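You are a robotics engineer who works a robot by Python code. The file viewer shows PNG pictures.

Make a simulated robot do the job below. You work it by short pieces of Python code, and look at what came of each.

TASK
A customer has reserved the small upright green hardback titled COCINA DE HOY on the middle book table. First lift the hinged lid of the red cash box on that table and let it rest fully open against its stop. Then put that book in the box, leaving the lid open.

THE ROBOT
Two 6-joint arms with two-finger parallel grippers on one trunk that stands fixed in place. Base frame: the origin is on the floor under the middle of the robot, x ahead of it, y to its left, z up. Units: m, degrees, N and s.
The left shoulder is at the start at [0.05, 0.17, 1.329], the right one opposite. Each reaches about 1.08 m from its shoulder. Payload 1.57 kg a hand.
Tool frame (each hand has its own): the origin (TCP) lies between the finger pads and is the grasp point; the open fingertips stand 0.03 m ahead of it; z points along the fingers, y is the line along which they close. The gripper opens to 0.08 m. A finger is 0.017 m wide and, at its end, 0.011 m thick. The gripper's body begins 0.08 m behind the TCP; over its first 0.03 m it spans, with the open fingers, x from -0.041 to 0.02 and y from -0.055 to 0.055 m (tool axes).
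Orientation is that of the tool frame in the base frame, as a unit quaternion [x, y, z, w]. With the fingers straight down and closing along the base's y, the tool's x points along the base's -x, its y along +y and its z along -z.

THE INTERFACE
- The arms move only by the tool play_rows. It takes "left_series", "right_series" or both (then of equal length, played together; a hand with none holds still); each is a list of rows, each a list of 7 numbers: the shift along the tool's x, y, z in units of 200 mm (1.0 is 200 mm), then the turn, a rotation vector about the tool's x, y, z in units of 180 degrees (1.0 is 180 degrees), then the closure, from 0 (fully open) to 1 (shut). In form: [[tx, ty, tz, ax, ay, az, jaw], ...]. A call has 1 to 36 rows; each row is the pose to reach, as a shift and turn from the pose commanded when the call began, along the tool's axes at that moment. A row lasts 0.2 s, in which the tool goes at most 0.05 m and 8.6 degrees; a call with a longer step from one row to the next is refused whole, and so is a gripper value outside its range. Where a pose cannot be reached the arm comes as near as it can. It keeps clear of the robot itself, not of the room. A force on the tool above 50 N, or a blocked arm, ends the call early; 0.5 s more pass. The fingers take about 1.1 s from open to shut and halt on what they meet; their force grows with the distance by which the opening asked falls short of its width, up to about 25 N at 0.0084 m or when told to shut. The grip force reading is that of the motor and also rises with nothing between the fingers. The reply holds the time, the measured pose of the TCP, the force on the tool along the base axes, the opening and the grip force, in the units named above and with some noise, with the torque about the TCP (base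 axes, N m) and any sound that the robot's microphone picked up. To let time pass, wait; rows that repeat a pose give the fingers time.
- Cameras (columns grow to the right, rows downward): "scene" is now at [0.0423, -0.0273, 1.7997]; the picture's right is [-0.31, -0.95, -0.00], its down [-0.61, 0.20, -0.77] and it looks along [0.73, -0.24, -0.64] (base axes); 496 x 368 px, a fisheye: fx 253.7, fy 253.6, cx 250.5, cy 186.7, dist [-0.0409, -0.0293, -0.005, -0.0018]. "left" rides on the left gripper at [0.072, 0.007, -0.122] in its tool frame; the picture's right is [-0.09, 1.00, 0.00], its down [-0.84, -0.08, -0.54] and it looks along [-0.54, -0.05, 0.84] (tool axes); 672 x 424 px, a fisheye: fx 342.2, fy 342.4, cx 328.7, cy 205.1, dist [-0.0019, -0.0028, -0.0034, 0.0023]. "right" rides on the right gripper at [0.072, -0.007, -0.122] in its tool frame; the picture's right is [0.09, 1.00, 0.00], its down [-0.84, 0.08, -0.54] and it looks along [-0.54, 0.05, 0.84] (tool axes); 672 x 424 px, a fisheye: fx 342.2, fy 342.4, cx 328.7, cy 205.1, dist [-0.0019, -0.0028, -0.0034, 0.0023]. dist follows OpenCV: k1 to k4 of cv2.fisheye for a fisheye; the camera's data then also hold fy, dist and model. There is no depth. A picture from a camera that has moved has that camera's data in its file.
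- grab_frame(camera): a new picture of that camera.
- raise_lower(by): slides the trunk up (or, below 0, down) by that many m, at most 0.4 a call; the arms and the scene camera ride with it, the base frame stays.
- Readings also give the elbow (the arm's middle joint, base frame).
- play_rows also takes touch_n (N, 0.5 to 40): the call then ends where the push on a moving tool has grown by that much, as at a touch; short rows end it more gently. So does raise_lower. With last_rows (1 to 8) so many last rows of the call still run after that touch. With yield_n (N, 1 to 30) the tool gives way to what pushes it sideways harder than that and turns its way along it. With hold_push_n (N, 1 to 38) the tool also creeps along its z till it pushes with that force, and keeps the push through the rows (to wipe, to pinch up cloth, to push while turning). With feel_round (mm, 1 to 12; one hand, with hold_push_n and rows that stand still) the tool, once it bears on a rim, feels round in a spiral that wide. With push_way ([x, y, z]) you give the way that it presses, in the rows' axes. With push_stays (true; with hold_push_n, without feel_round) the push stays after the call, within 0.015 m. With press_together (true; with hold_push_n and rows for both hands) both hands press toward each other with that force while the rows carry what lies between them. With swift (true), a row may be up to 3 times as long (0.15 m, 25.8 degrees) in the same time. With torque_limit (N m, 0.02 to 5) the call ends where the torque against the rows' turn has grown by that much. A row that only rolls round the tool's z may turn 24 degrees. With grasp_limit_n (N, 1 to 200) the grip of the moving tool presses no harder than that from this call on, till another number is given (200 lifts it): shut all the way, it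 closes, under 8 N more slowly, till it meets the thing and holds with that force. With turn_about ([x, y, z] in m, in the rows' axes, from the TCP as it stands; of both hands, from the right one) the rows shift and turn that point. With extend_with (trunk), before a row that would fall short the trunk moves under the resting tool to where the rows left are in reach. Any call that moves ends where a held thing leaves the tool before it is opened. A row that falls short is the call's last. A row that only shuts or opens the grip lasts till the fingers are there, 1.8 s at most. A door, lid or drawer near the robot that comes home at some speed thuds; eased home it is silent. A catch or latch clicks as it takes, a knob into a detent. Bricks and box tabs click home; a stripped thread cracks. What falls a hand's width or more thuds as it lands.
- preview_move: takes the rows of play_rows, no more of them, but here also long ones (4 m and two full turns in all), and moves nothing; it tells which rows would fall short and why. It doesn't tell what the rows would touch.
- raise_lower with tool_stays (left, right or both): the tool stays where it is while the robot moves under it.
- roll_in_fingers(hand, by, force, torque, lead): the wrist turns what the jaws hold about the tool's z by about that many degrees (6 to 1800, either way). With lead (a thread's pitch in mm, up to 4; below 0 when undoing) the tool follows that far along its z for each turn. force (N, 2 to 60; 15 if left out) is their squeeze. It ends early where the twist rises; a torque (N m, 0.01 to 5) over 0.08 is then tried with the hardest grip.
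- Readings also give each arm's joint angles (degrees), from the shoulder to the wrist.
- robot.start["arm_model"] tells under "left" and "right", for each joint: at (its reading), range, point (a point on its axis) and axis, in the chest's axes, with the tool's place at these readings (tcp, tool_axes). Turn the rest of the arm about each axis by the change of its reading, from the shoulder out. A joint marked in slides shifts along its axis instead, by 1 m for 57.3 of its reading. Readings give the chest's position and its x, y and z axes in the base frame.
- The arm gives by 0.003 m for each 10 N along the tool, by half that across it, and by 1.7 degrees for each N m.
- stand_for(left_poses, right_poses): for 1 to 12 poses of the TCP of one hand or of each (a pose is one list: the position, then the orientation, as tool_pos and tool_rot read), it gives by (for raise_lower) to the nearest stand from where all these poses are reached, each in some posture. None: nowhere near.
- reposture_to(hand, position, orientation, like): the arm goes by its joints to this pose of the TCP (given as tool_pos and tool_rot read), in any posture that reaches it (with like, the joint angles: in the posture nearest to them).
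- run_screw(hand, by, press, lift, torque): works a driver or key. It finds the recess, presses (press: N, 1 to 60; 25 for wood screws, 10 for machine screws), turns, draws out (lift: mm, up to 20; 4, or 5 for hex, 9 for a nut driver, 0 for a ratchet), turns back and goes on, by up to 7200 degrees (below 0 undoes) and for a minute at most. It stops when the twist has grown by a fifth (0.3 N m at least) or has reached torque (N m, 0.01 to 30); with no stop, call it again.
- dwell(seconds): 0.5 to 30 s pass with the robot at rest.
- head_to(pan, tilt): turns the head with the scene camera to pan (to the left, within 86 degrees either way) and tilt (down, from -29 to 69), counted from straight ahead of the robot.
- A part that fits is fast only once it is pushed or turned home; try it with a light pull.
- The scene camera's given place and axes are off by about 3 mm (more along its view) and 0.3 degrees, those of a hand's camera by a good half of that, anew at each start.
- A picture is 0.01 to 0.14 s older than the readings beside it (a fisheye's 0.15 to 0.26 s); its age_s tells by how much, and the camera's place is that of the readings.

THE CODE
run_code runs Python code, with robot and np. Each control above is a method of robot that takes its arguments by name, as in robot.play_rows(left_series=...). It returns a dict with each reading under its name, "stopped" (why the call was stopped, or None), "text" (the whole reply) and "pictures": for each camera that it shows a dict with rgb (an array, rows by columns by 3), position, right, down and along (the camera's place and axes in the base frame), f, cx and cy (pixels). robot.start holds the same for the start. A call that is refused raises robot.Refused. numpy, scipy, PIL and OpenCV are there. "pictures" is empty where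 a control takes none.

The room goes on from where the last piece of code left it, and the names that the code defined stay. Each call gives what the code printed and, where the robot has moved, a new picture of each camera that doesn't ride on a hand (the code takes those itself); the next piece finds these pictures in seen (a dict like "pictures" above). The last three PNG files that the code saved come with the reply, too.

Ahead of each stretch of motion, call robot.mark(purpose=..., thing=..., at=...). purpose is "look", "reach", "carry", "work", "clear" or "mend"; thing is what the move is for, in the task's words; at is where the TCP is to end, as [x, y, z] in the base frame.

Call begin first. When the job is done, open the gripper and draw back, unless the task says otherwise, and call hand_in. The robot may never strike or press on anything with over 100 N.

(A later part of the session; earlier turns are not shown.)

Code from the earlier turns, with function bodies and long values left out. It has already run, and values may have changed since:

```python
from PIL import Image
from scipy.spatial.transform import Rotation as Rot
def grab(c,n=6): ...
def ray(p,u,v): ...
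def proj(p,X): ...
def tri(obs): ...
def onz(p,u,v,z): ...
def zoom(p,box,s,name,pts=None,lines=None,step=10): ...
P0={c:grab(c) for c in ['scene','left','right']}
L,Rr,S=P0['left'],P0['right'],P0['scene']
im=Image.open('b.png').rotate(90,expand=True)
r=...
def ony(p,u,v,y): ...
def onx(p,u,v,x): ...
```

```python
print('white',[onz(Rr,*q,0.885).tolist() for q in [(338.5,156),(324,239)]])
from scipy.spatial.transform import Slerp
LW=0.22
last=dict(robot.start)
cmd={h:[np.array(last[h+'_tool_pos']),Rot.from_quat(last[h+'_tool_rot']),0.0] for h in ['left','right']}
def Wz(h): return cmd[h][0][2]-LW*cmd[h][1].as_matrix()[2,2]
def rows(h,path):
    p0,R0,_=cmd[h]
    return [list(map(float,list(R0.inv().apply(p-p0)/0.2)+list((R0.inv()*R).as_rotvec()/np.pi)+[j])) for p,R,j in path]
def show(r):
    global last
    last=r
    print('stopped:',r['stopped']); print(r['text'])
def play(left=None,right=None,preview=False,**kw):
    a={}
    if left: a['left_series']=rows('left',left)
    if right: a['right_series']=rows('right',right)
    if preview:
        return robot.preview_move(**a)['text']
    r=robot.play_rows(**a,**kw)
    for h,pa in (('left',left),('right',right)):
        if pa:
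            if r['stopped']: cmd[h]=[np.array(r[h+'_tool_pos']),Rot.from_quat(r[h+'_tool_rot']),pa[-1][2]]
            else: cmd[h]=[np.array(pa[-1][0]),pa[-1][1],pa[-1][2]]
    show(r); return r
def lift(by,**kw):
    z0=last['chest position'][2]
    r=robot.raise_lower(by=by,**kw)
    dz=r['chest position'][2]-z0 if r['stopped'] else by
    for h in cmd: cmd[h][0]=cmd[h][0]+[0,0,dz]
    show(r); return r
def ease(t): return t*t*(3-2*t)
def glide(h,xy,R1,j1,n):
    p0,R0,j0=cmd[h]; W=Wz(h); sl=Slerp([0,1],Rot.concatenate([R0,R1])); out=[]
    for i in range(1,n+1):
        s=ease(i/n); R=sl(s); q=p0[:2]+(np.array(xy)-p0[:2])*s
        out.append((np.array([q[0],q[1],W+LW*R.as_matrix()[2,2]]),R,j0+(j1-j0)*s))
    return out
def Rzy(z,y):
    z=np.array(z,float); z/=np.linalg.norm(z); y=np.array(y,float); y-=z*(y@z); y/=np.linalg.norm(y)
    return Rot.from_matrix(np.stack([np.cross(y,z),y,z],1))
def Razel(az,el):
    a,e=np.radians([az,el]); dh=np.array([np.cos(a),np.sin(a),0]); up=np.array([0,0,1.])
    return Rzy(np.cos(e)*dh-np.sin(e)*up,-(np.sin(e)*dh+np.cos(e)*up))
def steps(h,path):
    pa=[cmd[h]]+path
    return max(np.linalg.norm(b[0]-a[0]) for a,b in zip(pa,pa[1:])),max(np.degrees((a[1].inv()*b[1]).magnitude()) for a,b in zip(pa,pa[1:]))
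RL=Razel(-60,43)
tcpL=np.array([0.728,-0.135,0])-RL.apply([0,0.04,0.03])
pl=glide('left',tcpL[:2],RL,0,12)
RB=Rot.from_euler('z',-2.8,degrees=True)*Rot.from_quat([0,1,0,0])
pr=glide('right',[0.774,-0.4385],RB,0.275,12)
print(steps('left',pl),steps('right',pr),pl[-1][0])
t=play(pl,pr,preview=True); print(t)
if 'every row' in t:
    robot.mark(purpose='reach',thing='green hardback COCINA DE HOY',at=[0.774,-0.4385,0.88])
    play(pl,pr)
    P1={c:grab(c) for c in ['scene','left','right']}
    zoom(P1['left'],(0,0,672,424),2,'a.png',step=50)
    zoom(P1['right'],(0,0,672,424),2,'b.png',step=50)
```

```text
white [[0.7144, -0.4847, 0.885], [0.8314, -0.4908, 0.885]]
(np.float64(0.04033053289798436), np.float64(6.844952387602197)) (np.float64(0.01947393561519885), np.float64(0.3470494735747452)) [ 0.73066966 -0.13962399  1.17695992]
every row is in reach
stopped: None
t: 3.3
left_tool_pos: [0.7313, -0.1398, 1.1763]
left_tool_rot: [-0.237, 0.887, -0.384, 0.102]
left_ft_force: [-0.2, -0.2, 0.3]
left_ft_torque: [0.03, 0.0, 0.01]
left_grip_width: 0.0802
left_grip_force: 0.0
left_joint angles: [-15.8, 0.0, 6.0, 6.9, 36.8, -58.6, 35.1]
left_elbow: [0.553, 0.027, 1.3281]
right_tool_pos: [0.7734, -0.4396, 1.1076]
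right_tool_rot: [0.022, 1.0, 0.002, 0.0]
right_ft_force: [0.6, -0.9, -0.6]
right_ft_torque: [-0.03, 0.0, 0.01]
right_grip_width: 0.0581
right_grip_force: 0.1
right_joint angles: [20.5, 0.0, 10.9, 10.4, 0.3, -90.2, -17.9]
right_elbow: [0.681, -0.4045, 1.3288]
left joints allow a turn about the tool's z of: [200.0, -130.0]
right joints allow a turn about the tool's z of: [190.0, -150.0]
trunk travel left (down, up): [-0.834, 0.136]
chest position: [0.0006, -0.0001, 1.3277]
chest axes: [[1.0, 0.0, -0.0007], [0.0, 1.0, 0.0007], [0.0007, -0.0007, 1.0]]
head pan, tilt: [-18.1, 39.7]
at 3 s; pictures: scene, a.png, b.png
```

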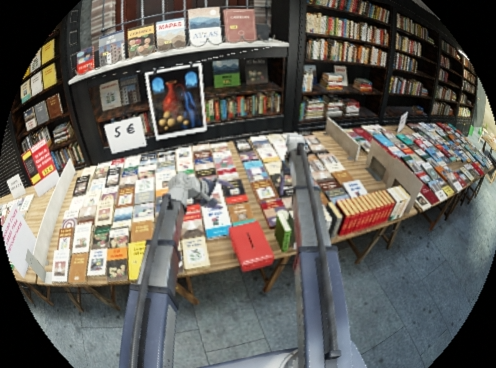

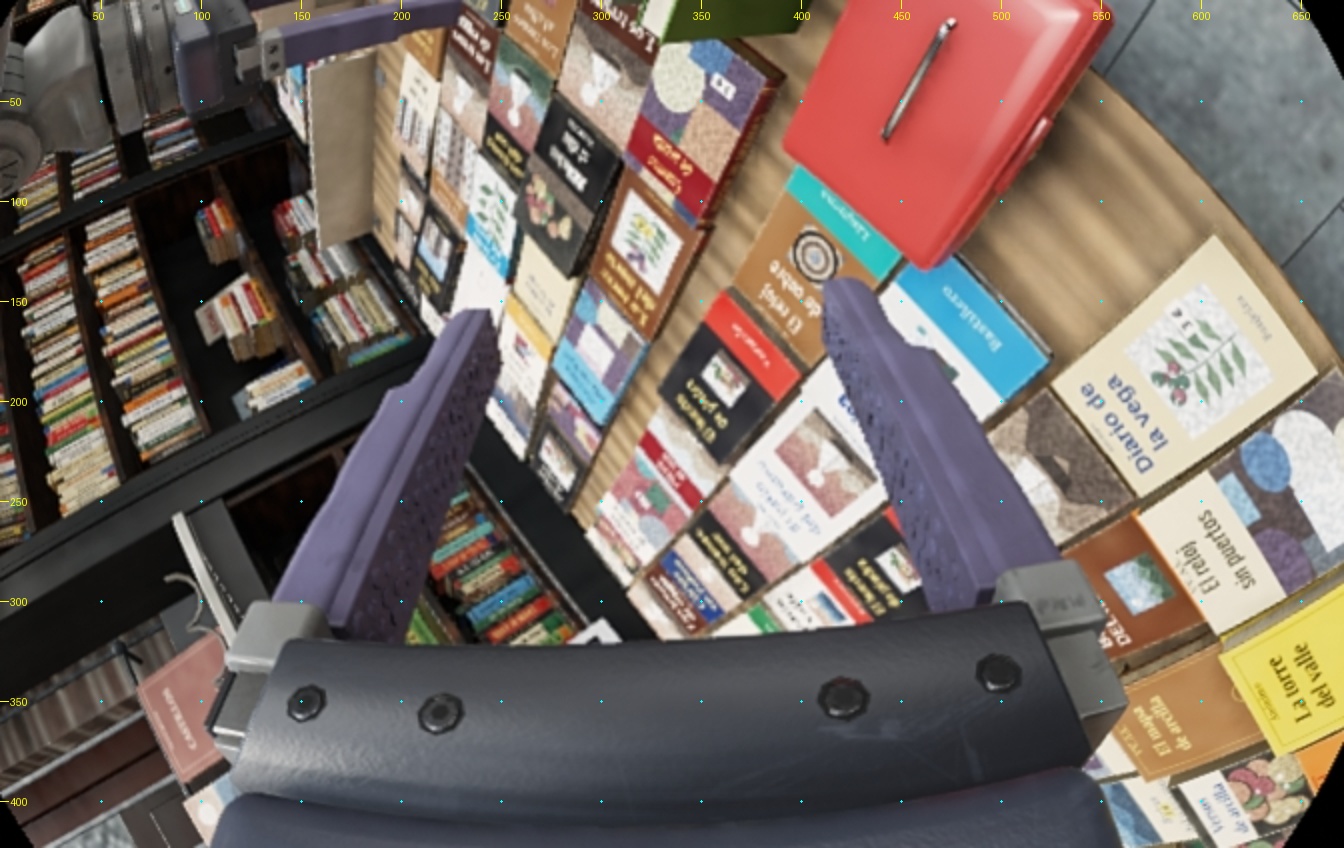

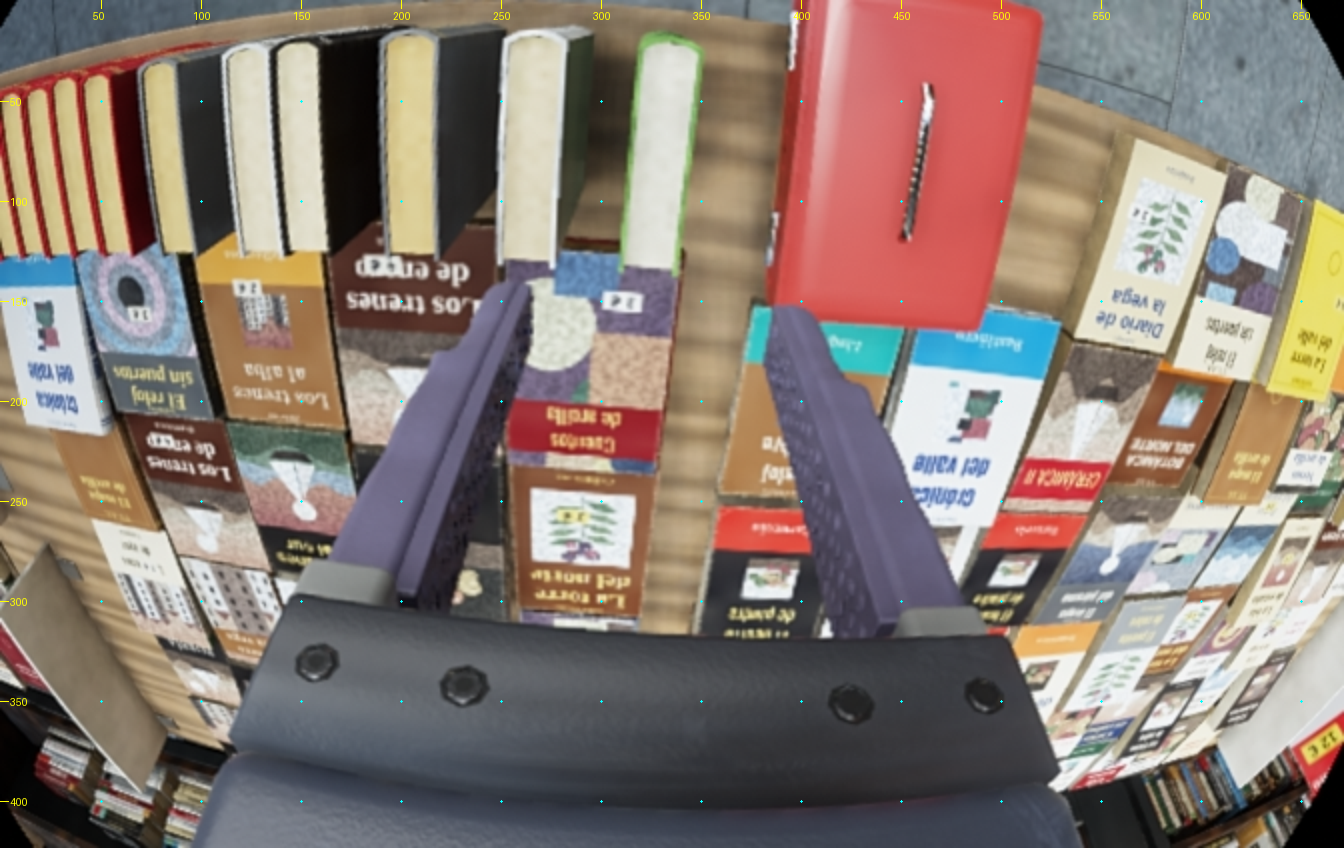

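```python
R1=P1['right']
print(tri([(Rr,373,244.5),(R1,337.5,137.5)]),tri([(Rr,350.5,242.5),(R1,310.5,135.5)]),tri([(Rr,382,157.5),(R1,335,16)]))
print([onz(R1,*q,0.882).tolist() for q in [(339,137.5),(309,135.5),(351,27),(318,25),(335,16)]])
zoom(R1,(240,5,370,150),7,'b.png')
```

```text
(array([ 0.8363, -0.4257,  0.8831]), [[0.2, -0.1], [-0.2, 0.1]]) (array([ 0.8357, -0.4553,  0.8825]), [[0.4, -0.2], [-0.5, 0.2]]) (array([ 0.7076, -0.4367,  0.8922]), [[1.2, -0.3], [-1.3, 0.5]])
[[0.8366, -0.4239, 0.882], [0.8357, -0.4564, 0.882], [0.7174, -0.4191, 0.882], [0.7171, -0.4512, 0.882], [0.7072, -0.4352, 0.882]]
at 3 s; pictures: b.png
```

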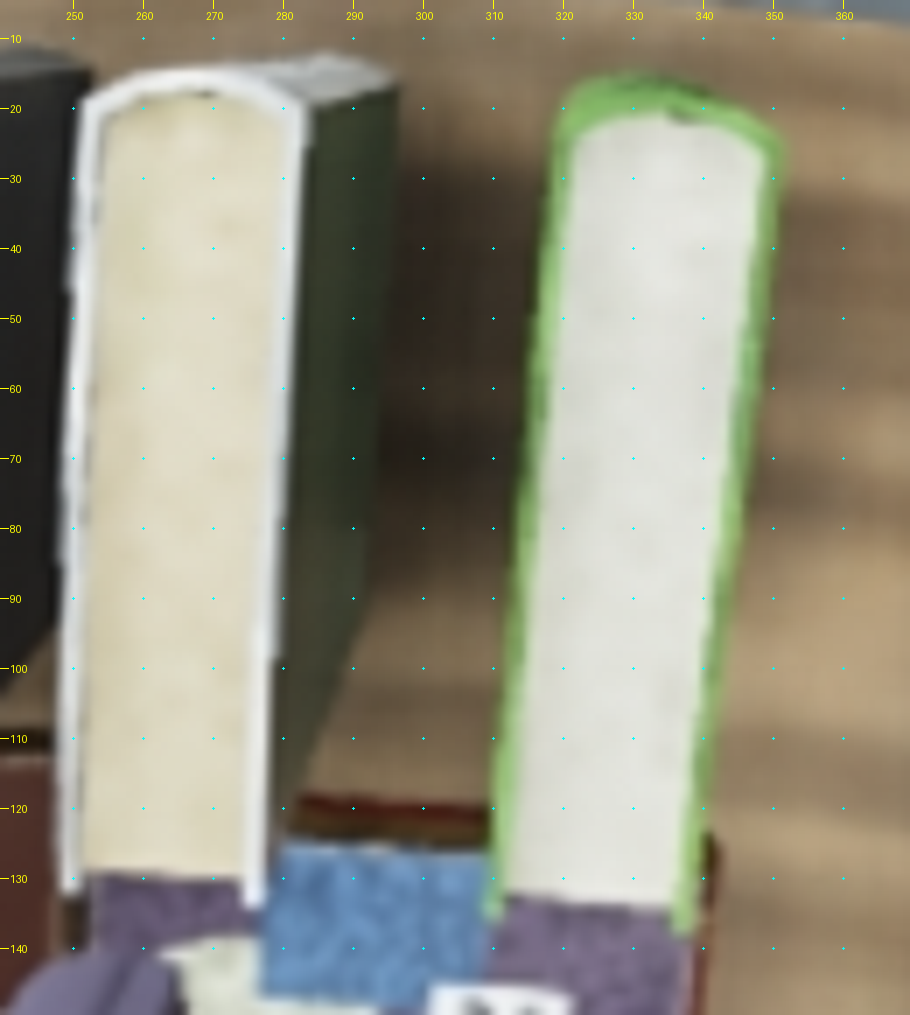

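```python
def toolpt(p,r,h,u,v,ax,val):
    R=Rot.from_quat(r[h+'_tool_rot']); o=R.inv().apply(p['position']-r[h+'_tool_pos']); d=R.inv().apply(ray(p,u,v))
    return (o+d*(val-o[ax])/d[ax]).round(4)
for q in [(263,142),(248,142),(238,152),(228,173),(216,177),(190,225),(162,281),(199,298)]:
    print(q,toolpt(R1,last,'right',*q,0,0.0085),toolpt(R1,last,'right',*q,0,0.005))
zoom(R1,(140,120,300,320),6,'b.png')
zoom(P1['left'],(390,120,570,330),6,'a.png')
zoom(P1['left'],(0,0,260,110),5,'c.png',pts=[np.array(last['right_tool_pos'])+RB.apply([0,0.029,z]) for z in [0.03,0,-0.08]])
```

```text
(263, 142) [ 0.0085 -0.0321  0.0293] [ 0.005  -0.0335  0.0376]
(248, 142) [ 0.0085 -0.0393  0.0282] [ 0.005  -0.0411  0.0364]
(238, 152) [ 0.0085 -0.0413  0.0161] [ 0.005  -0.0432  0.0237]
(228, 173) [ 0.0085 -0.0407 -0.0042] [ 0.005  -0.0426  0.0022]
(216, 177) [ 0.0085 -0.0446 -0.0081] [ 0.005  -0.0467 -0.0019]
(190, 225) [ 0.0085 -0.0443 -0.0397] [ 0.005  -0.0464 -0.0352]
(162, 281) [ 0.0085 -0.0442 -0.0646] [ 0.005  -0.0463 -0.0615]
(199, 298) [ 0.0085 -0.0326 -0.0685] [ 0.005  -0.034  -0.0656]
at 3 s; pictures: b.png, a.png, c.png
```

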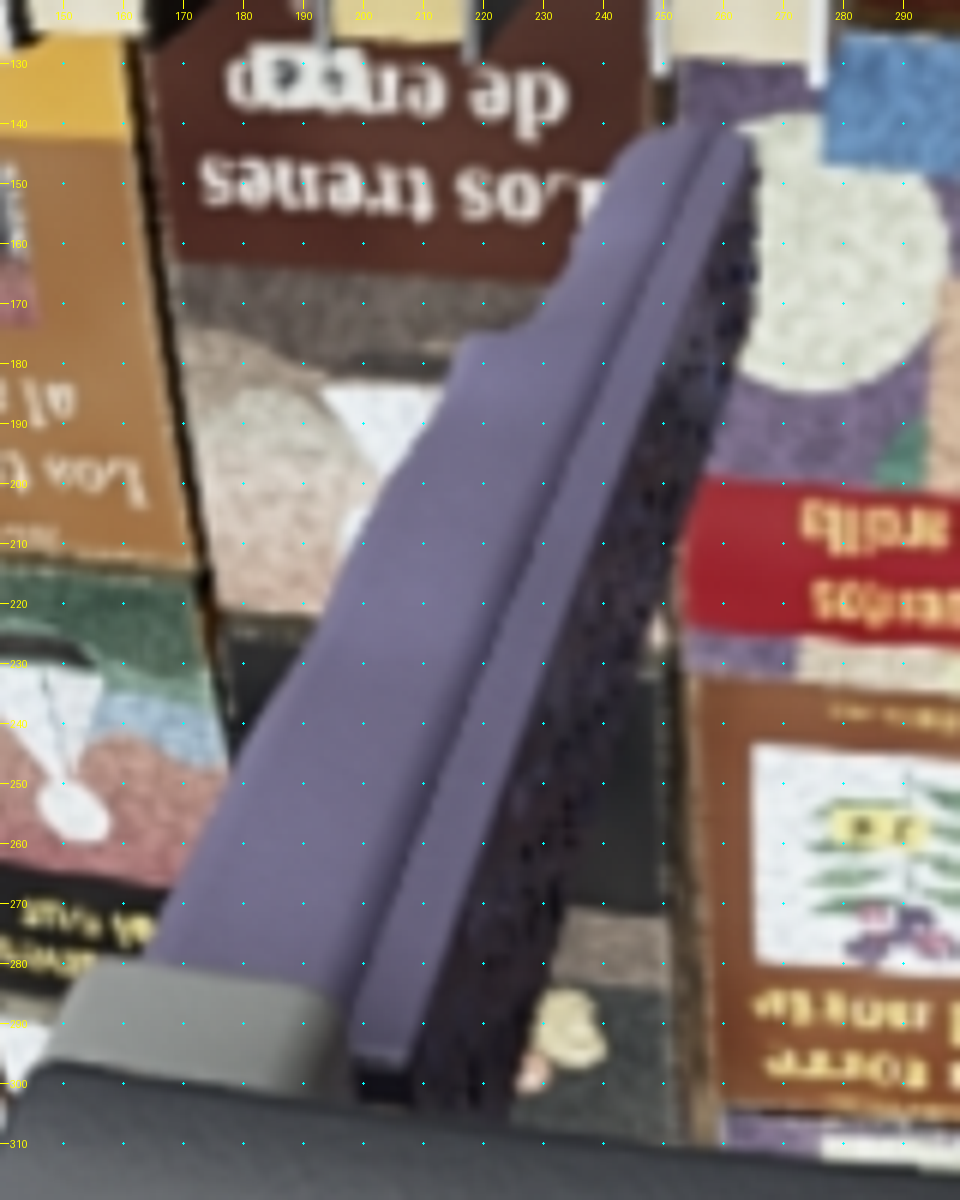

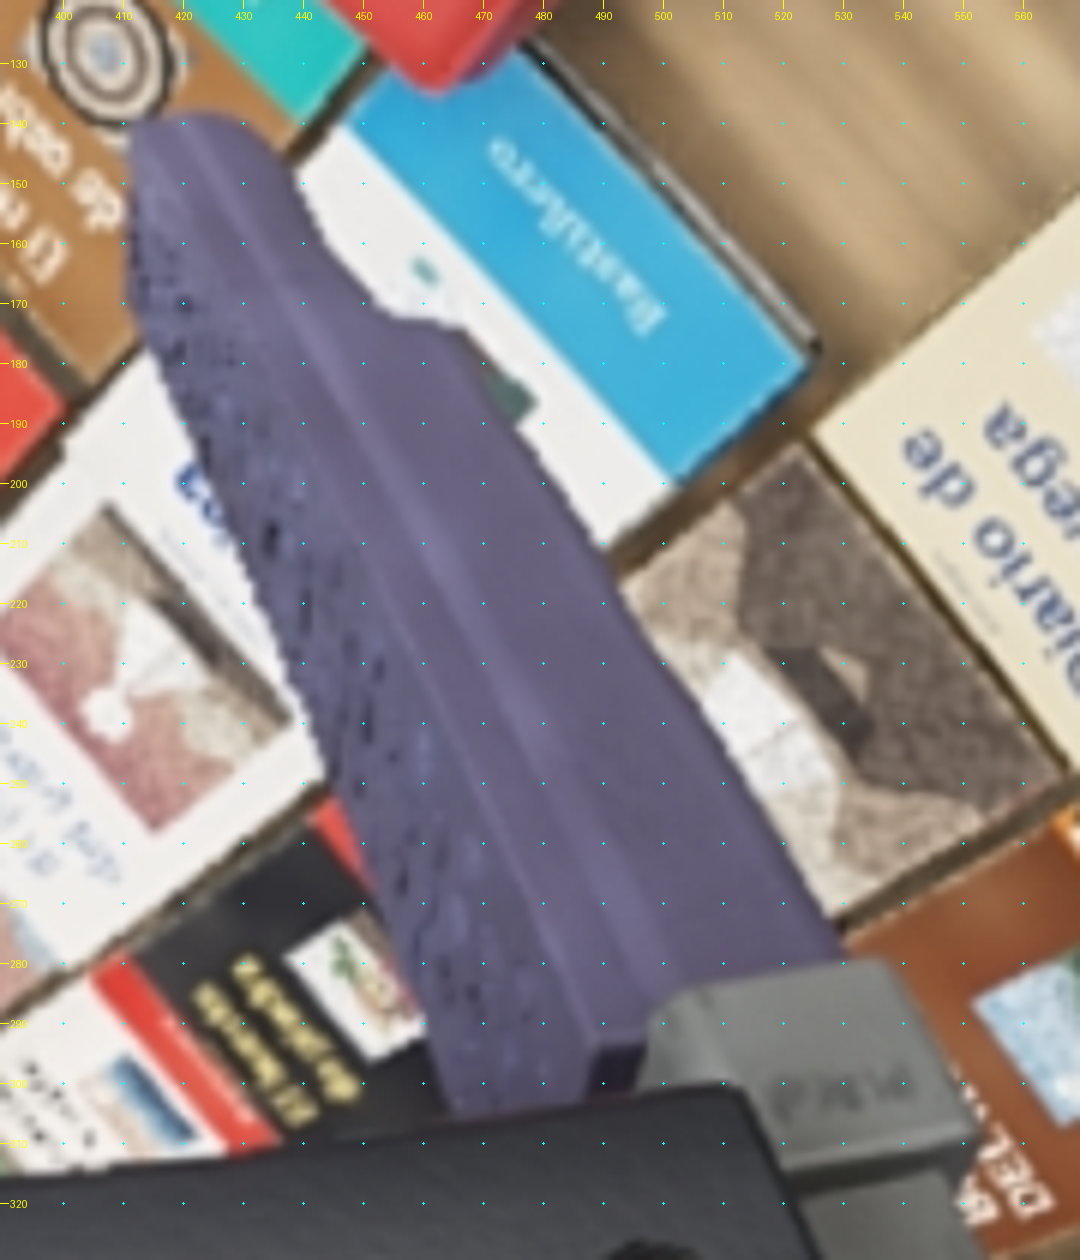

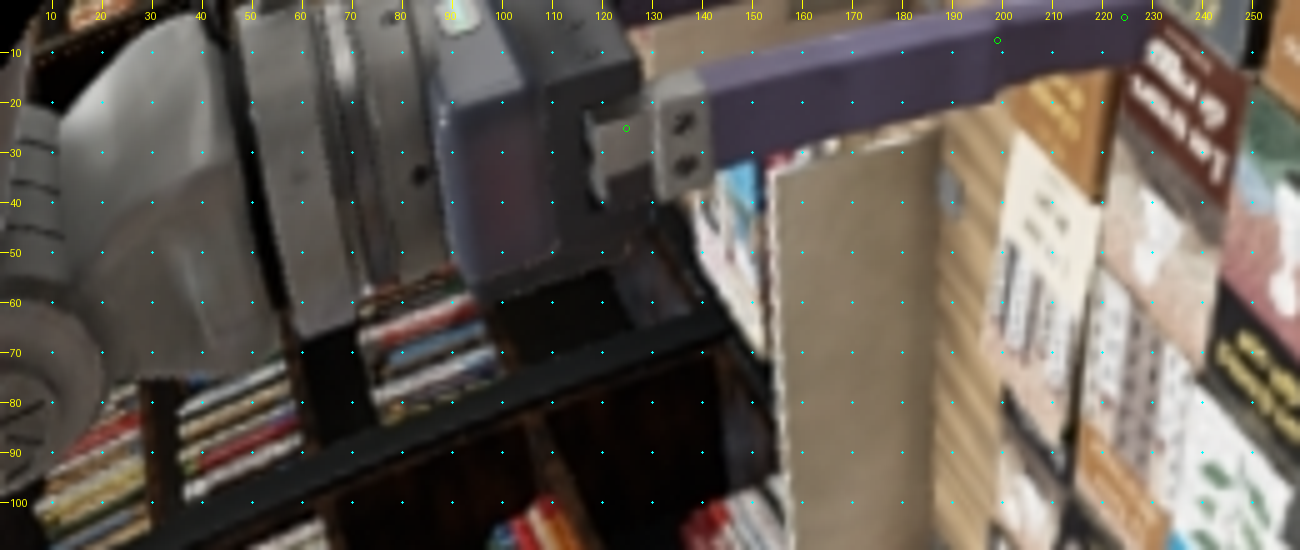

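```python
r1=dict(last)
robot.mark(purpose='reach',thing='green hardback COCINA DE HOY',at=[0.774,-0.4385,0.875])
lift(-0.232)
r2=dict(last)
P2={c:grab(c) for c in ['scene','left','right']}
zoom(P2['left'],(0,0,672,424),2,'a.png',step=50)
zoom(P2['right'],(0,0,672,424),2,'b.png',step=50)
```

```text
stopped: None
t: 6.3
left_tool_pos: [0.7293, -0.1405, 0.944]
left_tool_rot: [-0.237, 0.886, -0.385, 0.101]
left_ft_force: [-0.5, -0.3, 0.2]
left_ft_torque: [0.02, -0.01, -0.01]
left_grip_width: 0.0802
left_grip_force: 0.1
left_joint angles: [-15.9, 0.0, 5.9, 6.9, 36.8, -58.6, 35.1]
left_elbow: [0.5543, 0.0295, 1.097]
right_tool_pos: [0.7725, -0.4386, 0.8748]
right_tool_rot: [0.022, 1.0, 0.002, 0.0]
right_ft_force: [0.6, 0.2, -0.6]
right_ft_torque: [0.01, 0.01, -0.02]
right_grip_width: 0.0581
right_grip_force: 0.1
right_joint angles: [20.5, 0.0, 10.9, 10.4, 0.2, -90.2, -18.0]
right_elbow: [0.6762, -0.4041, 1.0982]
trunk travel left (down, up): [-0.602, 0.368]
chest position: [0.0006, -0.0023, 1.0953]
chest axes: [[1.0, 0.0, -0.0008], [0.0, 1.0, 0.0007], [0.0008, -0.0007, 1.0]]
head pan, tilt: [-18.1, 39.7]
at 6 s; pictures: scene, a.png, b.png
```

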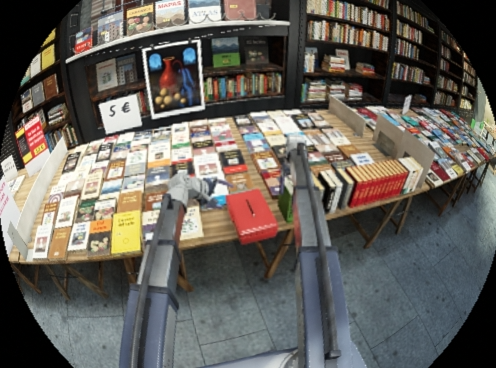

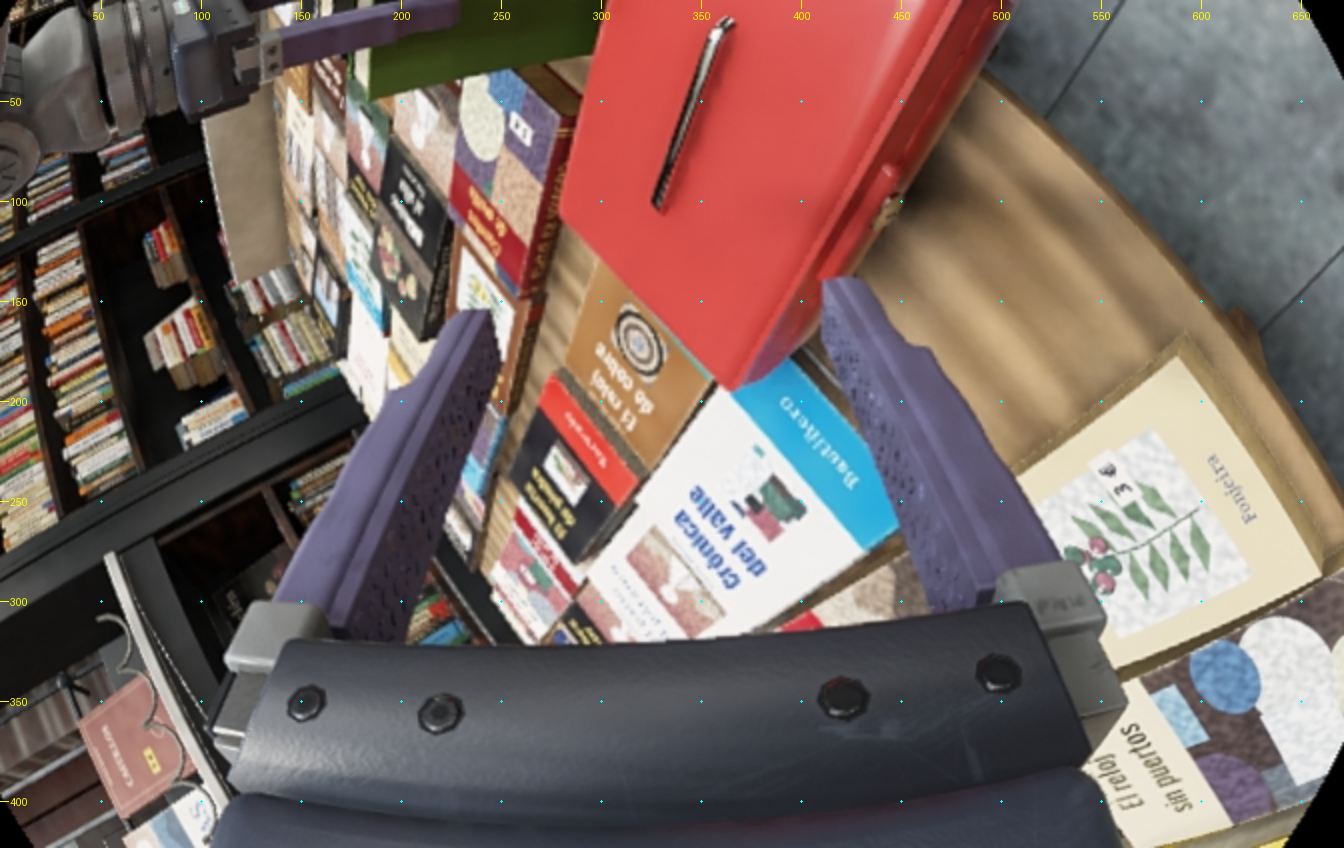

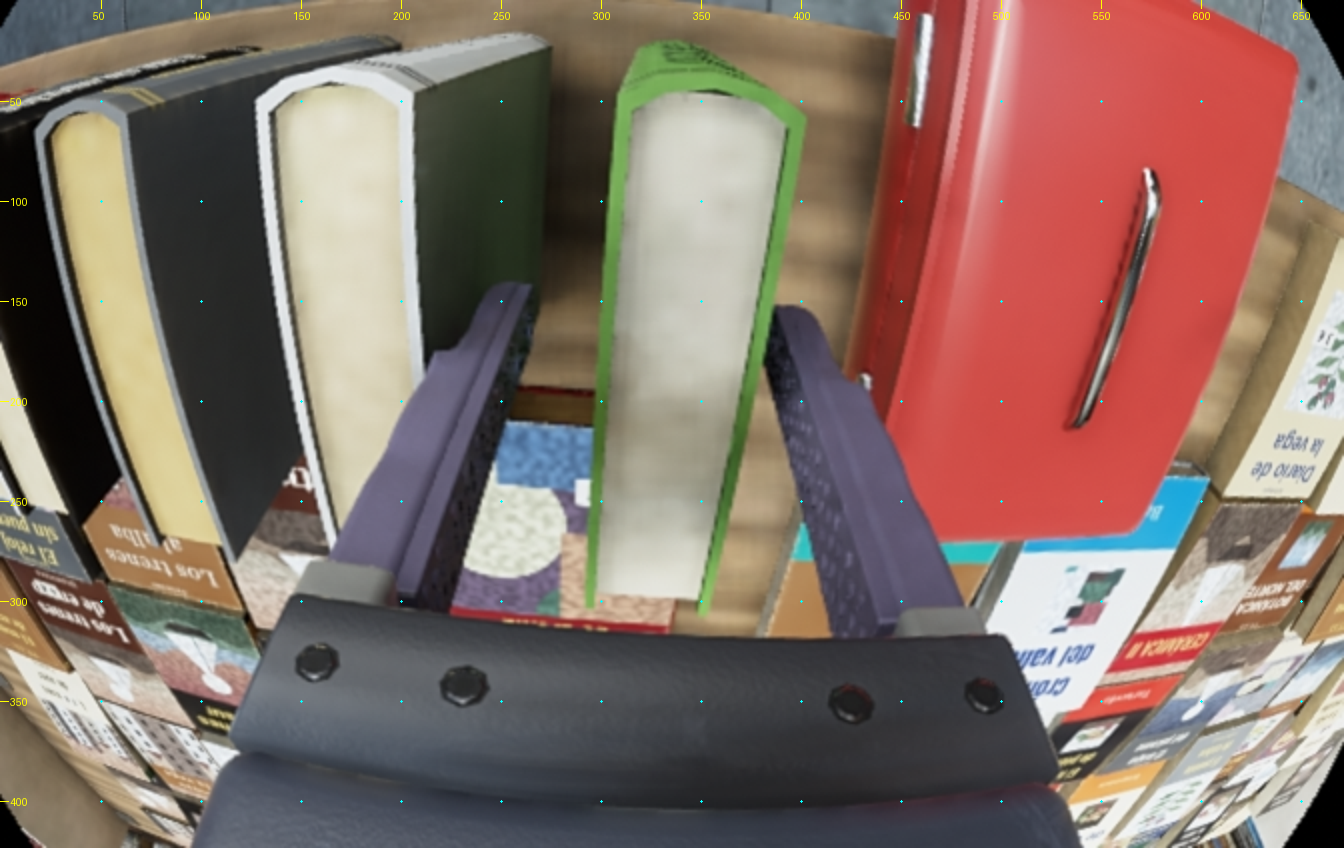

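```python
R2=P2['right']
print(tri([(Rr,373,244.5),(R1,337.5,137.5),(R2,351,307)]),tri([(Rr,350.5,242.5),(R1,310.5,135.5),(R2,294,303)]),tri([(Rr,382,158),(R1,335.5,19),(R2,356,39.5)]))
print([onz(R2,*q,0.882).tolist() for q in [(354,307),(291,303),(402,58),(308,47)]])
p,R,j=cmd['right']
robot.mark(purpose='reach',thing='green hardback COCINA DE HOY',at=[0.774,-0.4375,0.875])
play(right=[(p+[0,0.001,0],R,0.45),(p+[0,0.001,0],R,1.0)])
P3={c:grab(c,3) for c in ['right']}
zoom(P3['right'],(0,0,672,424),2,'b.png',step=50)
```

```text
(array([ 0.8373, -0.4256,  0.881 ]), [[-0.0, -0.5], [-0.1, 0.2], [0.4, 0.8]]) (array([ 0.8369, -0.4553,  0.8799]), [[0.2, -0.7], [-0.4, 0.4], [0.5, 1.1]]) (array([ 0.7096, -0.4356,  0.8886]), [[1.4, -0.5], [-0.8, -0.6], [-2.1, 3.6]])
[[0.8355, -0.4244, 0.882], [0.8337, -0.4569, 0.882], [0.7139, -0.4185, 0.882], [0.7122, -0.45, 0.882]]
stopped: None
t: 7.4
left_tool_pos: [0.7291, -0.1405, 0.9444]
left_tool_rot: [-0.237, 0.886, -0.385, 0.101]
left_ft_force: [0.0, 0.4, -0.6]
left_ft_torque: [-0.02, -0.02, -0.01]
left_grip_width: 0.0802
left_grip_force: 0.1
left_joint angles: [-15.9, 0.0, 6.0, 6.9, 36.7, -58.6, 35.2]
left_elbow: [0.5556, 0.0263, 1.0961]
right_tool_pos: [0.7719, -0.4387, 0.8762]
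right_tool_rot: [0.025, 1.0, 0.0, 0.0]
right_ft_force: [-0.3, 0.9, 0.2]
right_ft_torque: [0.16, -0.05, 0.06]
right_grip_width: 0.031
right_grip_force: 25.6
right_joint angles: [20.4, 0.0, 10.9, 10.3, 0.1, -90.0, -17.5]
right_elbow: [0.6753, -0.4038, 1.0945]
right joints allow a turn about the tool's z of: [190.0, -150.0]
trunk travel left (down, up): [-0.602, 0.368]
chest position: [0.0005, -0.0022, 1.0958]
chest axes: [[1.0, 0.0001, -0.0006], [-0.0001, 1.0, 0.0005], [0.0006, -0.0005, 1.0]]
head pan, tilt: [-18.1, 39.7]
at 7 s; pictures: scene, b.png
```

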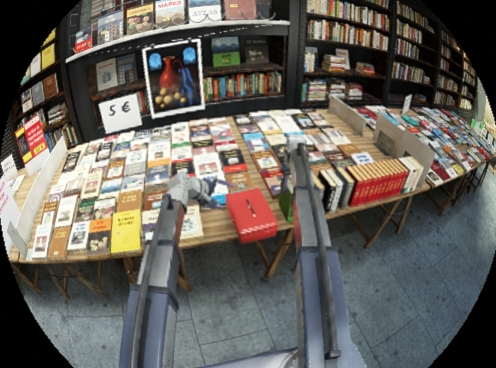

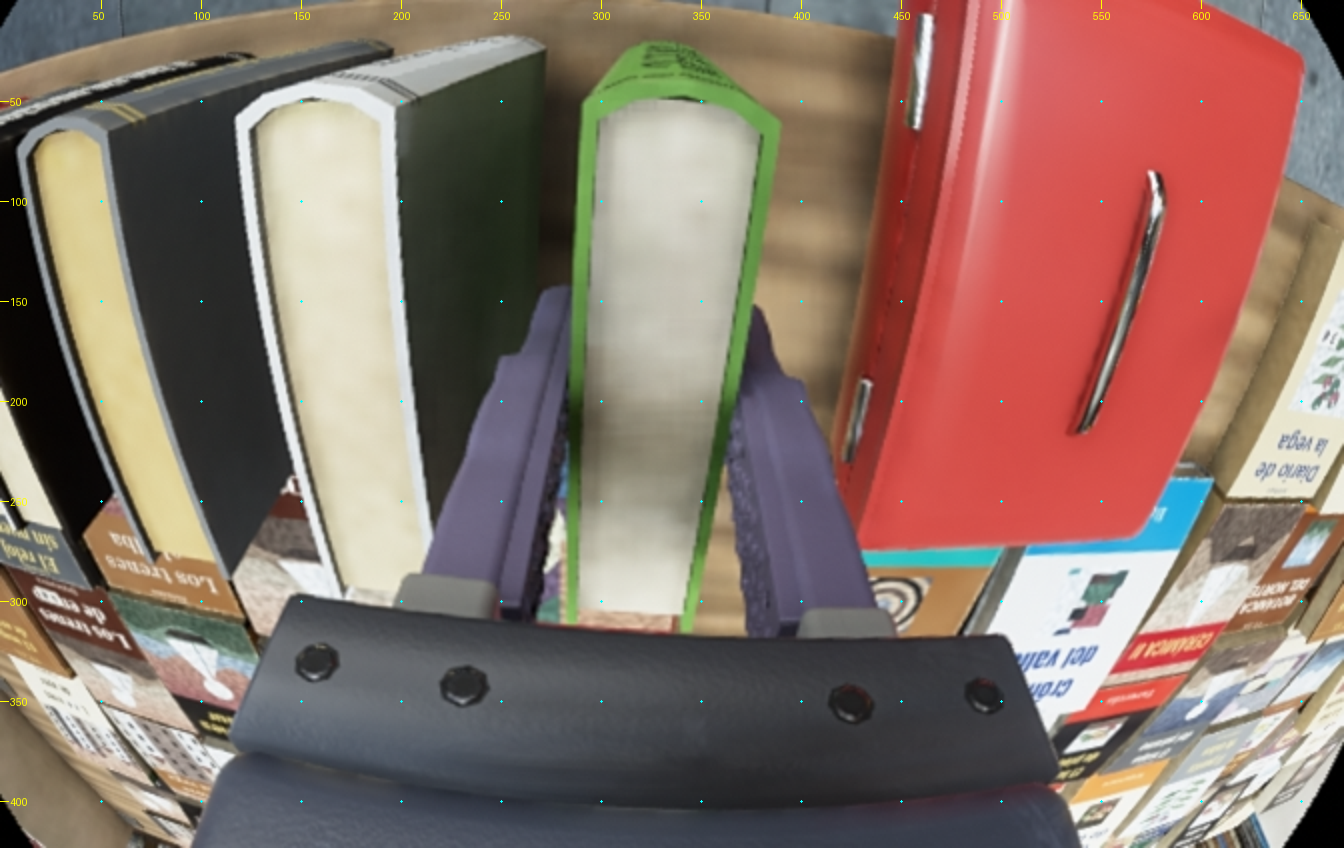

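```python
r3=dict(last)
SH={'left':np.array([0.0497,0.169]),'right':np.array([0.0497,-0.171])}
R0q=Rot.from_quat([0,1,0,0])
def ik(h,p,R):
    w=p-LW*R.as_matrix()[:,2]; v=w[:2]-SH[h]; psi=np.arctan2(v[1],v[0])
    M=Rot.from_euler('z',-psi)*R*R0q.inv(); d=M.apply([0,0,-1])
    j6=-np.arccos(d[0]); j5=np.arctan2(d[1],-d[2])
    N=(Rot.from_euler('x',j5)*Rot.from_euler('y',-(j6+np.pi/2))).inv()*M
    s=1 if h=='right' else -1
    return np.r_[np.degrees(-s*psi),np.linalg.norm(v)*100,np.degrees([s*j5,j6,N.as_rotvec()[2]])].round(1)
print(ik('left',*cmd['left'][:2]),ik('right',*cmd['right'][:2]))
from scipy.interpolate import PchipInterpolator
def Rbook(az,a,roll):
    # a: depression below level; roll 0: book on edge, 90: flat with the camera on the left
    return Rot.from_euler('z',az,degrees=True)*Rot.from_euler('y',-(90-a),degrees=True)*Rot.from_euler('z',-roll,degrees=True)*R0q
def bookpose(v,W):
    R=Rbook(*v[2:5]); return np.array([v[0],v[1],W])+LW*R.as_matrix()[:,2],R
BC=np.array([[x,y,z] for x in(-0.064,0.064) for y in(-0.0165,0.0165) for z in(-0.005,0.157)])
K=np.array([[0.774,-0.4375,-2.8,90,0],[0.62,-0.43,-2.8,75,0],[0.47,-0.4235,-2.8,42,0],[0.42,-0.44,-6,18,15],[0.37,-0.51,-17,4,65],[0.36,-0.54,-22,0,90]])
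f=PchipInterpolator([0,0.22,0.48,0.66,0.87,1],K)
for t in np.linspace(0,1,21):
    p,R=bookpose(f(t),1.125); C=R.apply(BC)+p
    print(round(t,2),ik('right',p,R),C.min(0).round(3),C.max(0).round(3))
K2=np.array([[0.36,-0.54,-22,0,90],[0.41,-0.45,-6,-16,90],[0.45,-0.34,4,-14,90],[0.49,-0.28,3,5,90],[0.58,-0.268,0,33,90]])
f2=PchipInterpolator([0,.25,.5,.75,1],K2)
for t in np.linspace(0,1,21):
    p,R=bookpose(f2(t),0.95); C=R.apply(BC)+p
    print(round(t,2),ik('right',p,R),C.min(0).round(3),C.max(0).round(3))
```

```text
[-15.7  62.4  36.8 -58.4  35. ] [ 20.2  77.2   0.  -90.   17.4]
0.0 [ 20.2  77.2   0.  -90.   17.4] [ 0.709 -0.457  0.748] [ 0.839 -0.418  0.91 ]
0.05 [ 21.1  73.6   0.8 -87.7  18.3] [ 0.681 -0.456  0.746] [ 0.817 -0.416  0.913]
0.1 [ 22.   70.2   1.8 -84.8  19.3] [ 0.657 -0.455  0.744] [ 0.801 -0.415  0.917]
0.15 [ 23.   66.9   3.2 -81.4  20.4] [ 0.636 -0.455  0.743] [ 0.79  -0.414  0.923]
0.2 [ 24.   63.8   4.9 -77.6  21.7] [ 0.619 -0.454  0.743] [ 0.782 -0.413  0.93 ]
0.25 [ 25.1  60.8   7.  -73.5  23.3] [ 0.605 -0.454  0.747] [ 0.778 -0.413  0.94 ]
0.3 [ 26.3  57.8   9.9 -68.5  25.4] [ 0.595 -0.454  0.754] [ 0.778 -0.412  0.954]
0.35 [ 27.6  54.9  13.7 -62.9  28.2] [ 0.588 -0.454  0.767] [ 0.781 -0.412  0.971]
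0.4 [ 29.   52.3  18.4 -57.3  31.6] [ 0.585 -0.455  0.786] [ 0.786 -0.412  0.992]
0.45 [ 30.3  50.1  24.  -52.   35.9] [ 0.585 -0.455  0.809] [ 0.791 -0.412  1.015]
0.5 [ 31.5  48.4  30.3 -47.2  40.4] [ 0.588 -0.457  0.837] [ 0.796 -0.413  1.038]
0.55 [ 32.7  47.3  38.  -42.3  43.6] [ 0.595 -0.468  0.87 ] [ 0.802 -0.416  1.066]
0.6 [ 34.1  46.5  46.8 -38.   45.7] [ 0.601 -0.486  0.907] [ 0.804 -0.42   1.094]
0.65 [ 35.7  45.9  55.5 -34.9  46.8] [ 0.603 -0.507  0.94 ] [ 0.799 -0.426  1.118]
0.7 [ 37.7  45.4  62.7 -33.3  45. ] [ 0.6   -0.536  0.967] [ 0.786 -0.435  1.134]
0.75 [ 40.5  45.4  69.4 -32.   38.7] [ 0.596 -0.581  0.993] [ 0.767 -0.453  1.146]
0.8 [ 43.4  45.8  75.3 -31.   30. ] [ 0.581 -0.629  1.021] [ 0.756 -0.477  1.152]
0.85 [ 45.9  46.4  80.3 -30.2  21.1] [ 0.562 -0.67   1.047] [ 0.75  -0.502  1.152]
0.9 [ 47.6  47.   84.2 -29.4  13.8] [ 0.55  -0.699  1.07 ] [ 0.745 -0.522  1.151]
0.95 [ 48.9  47.6  87.6 -28.7   6.9] [ 0.541 -0.722  1.091] [ 0.739 -0.542  1.147]
1.0 [ 49.9  48.2  90.  -27.9   0. ] [ 0.535 -0.741  1.108] [ 0.734 -0.561  1.142]
0.0 [ 49.9  48.2  90.  -27.9   0. ] [ 0.535 -0.741  0.933] [ 0.734 -0.561  0.966]
0.05 [ 47.7  47.7  99.8 -29.7   8.6] [ 0.553 -0.703  0.952] [ 0.749 -0.53   0.998]
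0.1 [ 45.3  47.2 107.8 -31.7  15.2] [ 0.567 -0.664  0.968] [ 0.76  -0.498  1.027]
0.15 [ 42.9  46.6 113.6 -33.6  20. ] [ 0.58  -0.625  0.981] [ 0.768 -0.467  1.049]
0.2 [ 40.4  46.1 117.2 -34.8  22.9] [ 0.592 -0.588  0.99 ] [ 0.775 -0.437  1.064]
0.25 [ 37.8  45.6 118.6 -35.2  24. ] [ 0.604 -0.552  0.993] [ 0.782 -0.407  1.07 ]
0.3 [ 34.9  45.  118.6 -34.9  24.1] [ 0.617 -0.514  0.993] [ 0.789 -0.376  1.069]
0.35 [ 31.8  44.3 118.5 -34.4  24.1] [ 0.628 -0.473  0.992] [ 0.795 -0.343  1.068]
0.4 [ 28.6  43.8 118.4 -33.5  24.3] [ 0.636 -0.438  0.991] [ 0.804 -0.306  1.065]
0.45 [ 25.5  43.5 118.5 -32.1  24.7] [ 0.642 -0.41   0.988] [ 0.814 -0.273  1.061]
0.5 [ 22.9  43.5 118.9 -30.1  25.5] [ 0.65  -0.39   0.986] [ 0.823 -0.25   1.057]
0.55 [ 20.6  43.6 117.6 -27.3  25. ] [ 0.659 -0.374  0.98 ] [ 0.833 -0.235  1.046]
0.6 [ 18.5  43.7 112.6 -23.9  20.8] [ 0.67  -0.36   0.967] [ 0.843 -0.221  1.025]
0.65 [ 16.6  44.  103.2 -20.6  12.3] [ 0.68  -0.347  0.951] [ 0.852 -0.209  0.997]
0.7 [ 15.   44.6  89.2 -18.3  -0.7] [ 0.691 -0.338  0.932] [ 0.86  -0.201  0.966]
0.75 [ 13.9  45.4  73.3 -17.6 -16. ] [ 0.699 -0.333  0.901] [ 0.87  -0.196  0.948]
0.8 [ 13.1  46.5  57.5 -18.4 -31.1] [ 0.709 -0.331  0.87 ] [ 0.88  -0.195  0.93 ]
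0.85 [ 12.3  48.   42.8 -20.7 -45.3] [ 0.72  -0.329  0.837] [ 0.889 -0.195  0.91 ]
0.9 [ 11.5  49.7  30.9 -24.2 -56.8] [ 0.731 -0.329  0.802] [ 0.897 -0.197  0.89 ]
0.95 [ 10.9  51.7  21.9 -28.9 -65.3] [ 0.742 -0.33   0.766] [ 0.903 -0.2    0.868]
1.0 [ 10.4  53.9  15.5 -34.4 -71.4] [ 0.751 -0.332  0.731] [ 0.905 -0.204  0.847]
at 7 s; pictures: none, as the robot has not moved
```

```python
def timed(fns,dp=0.042,da=7.6,ramp=2.5,nmin=1):
    # fns: list of t->(p,R,j); gives the t of each row, at an even pace with soft ends
    ts=np.linspace(0,1,201); c=np.zeros(200)
    for fn in fns:
        Q=[fn(t) for t in ts]
        c=np.maximum(c,[max(np.linalg.norm(b[0]-a[0])/dp,np.degrees((a[1].inv()*b[1]).magnitude())/da,1e-6) for a,b in zip(Q,Q[1:])])
    s=np.r_[0,np.cumsum(c)]; n=max(nmin,int(np.ceil(s[-1]+ramp)))
    i=np.arange(n)+0.5; v=np.minimum(1,np.minimum(i,n-i)/ramp)
    return np.interp(np.cumsum(v)/v.sum()*s[-1],s,ts)
robot.mark(purpose='carry',thing='green hardback COCINA DE HOY',at=[0.564,-0.622,1.12])
lift(0.025)
print('W',Wz('right'),Wz('left'))
if last['stopped'] is None and last['right_grip_width']>0.025:
    K=np.array([[0.774,-0.4375,-2.8,90,0],[0.62,-0.429,-2.8,74,0],[0.47,-0.421,-2.8,42,0],[0.425,-0.425,-3.5,19,6],[0.375,-0.50,-15,5,60],[0.36,-0.54,-24,0,90]])
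    f=PchipInterpolator([0,0.22,0.48,0.64,0.87,1],K); W=Wz('right')
    fn=lambda t:(*bookpose(f(t),W),1.0)
    pr=[fn(t) for t in timed([fn])]
    print(len(pr),steps('right',pr))
    t=play(right=pr,preview=True); print(t)
    if 'every row' in t:
        play(right=pr)
        r4=dict(last)
        P4={c:grab(c) for c in ['scene','left','right']}
        zoom(P4['left'],(0,0,672,424),2,'a.png',step=50)
        zoom(P4['right'],(0,0,672,424),2,'b.png',step=50)
        zoom(P4['scene'],(150,100,450,330),4,'c.png',step=50)
```

```text
stopped: None
t: 8.4
left_tool_pos: [0.7323, -0.14, 0.9694]
left_tool_rot: [-0.237, 0.887, -0.384, 0.1]
left_ft_force: [0.4, -1.3, 1.2]
left_ft_torque: [0.0, 0.02, -0.04]
left_grip_width: 0.0802
left_grip_force: 0.0
left_joint angles: [-15.8, 0.0, 6.0, 6.9, 36.7, -58.7, 35.2]
left_elbow: [0.5532, 0.0296, 1.1205]
right_tool_pos: [0.7729, -0.4395, 0.8999]
right_tool_rot: [0.025, 1.0, 0.001, -0.001]
right_ft_force: [-0.4, 0.4, -5.7]
right_ft_torque: [0.0, 0.0, -0.01]
right_grip_width: 0.031
right_grip_force: 25.3
right_joint angles: [20.4, 0.0, 10.9, 10.4, 0.1, -90.0, -17.6]
right_elbow: [0.6766, -0.4017, 1.1209]
trunk travel left (down, up): [-0.627, 0.343]
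chest position: [0.0019, -0.0001, 1.1217]
chest axes: [[1.0, 0.0, -0.0012], [0.0, 1.0, 0.0009], [0.0012, -0.0009, 1.0]]
head pan, tilt: [-18.1, 39.7]
W 1.1203995600004402 1.11999956000044
25 (np.float64(0.03918228837353312), np.float64(7.368946997986462))
every row is in reach
stopped: None
t: 13.9
left_tool_pos: [0.7299, -0.1405, 0.9705]
left_tool_rot: [-0.237, 0.887, -0.383, 0.1]
left_ft_force: [0.0, 0.3, 0.7]
left_ft_torque: [0.0, 0.0, 0.02]
left_grip_width: 0.0802
left_grip_force: 0.0
left_joint angles: [-15.9, 0.0, 6.0, 6.9, 36.6, -58.7, 35.2]
left_elbow: [0.5571, 0.0271, 1.1221]
right_tool_pos: [0.5582, -0.6315, 1.1186]
right_tool_rot: [0.597, 0.386, 0.385, 0.589]
right_ft_force: [0.2, -0.2, -4.6]
right_ft_torque: [0.1, 0.3, -0.01]
right_grip_width: 0.031
right_grip_force: 25.2
right_joint angles: [50.5, 0.0, 2.5, 2.1, 88.7, -26.6, 1.4]
right_elbow: [0.2931, -0.4636, 1.1247]
right joints allow a turn about the tool's z of: [170.0, -170.0]
trunk travel left (down, up): [-0.627, 0.343]
chest position: [0.0008, -0.0015, 1.1226]
chest axes: [[1.0, 0.0, -0.0005], [0.0, 1.0, 0.0011], [0.0005, -0.0011, 1.0]]
head pan, tilt: [-18.1, 39.7]
at 14 s; pictures: scene, a.png, b.png, c.png
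```

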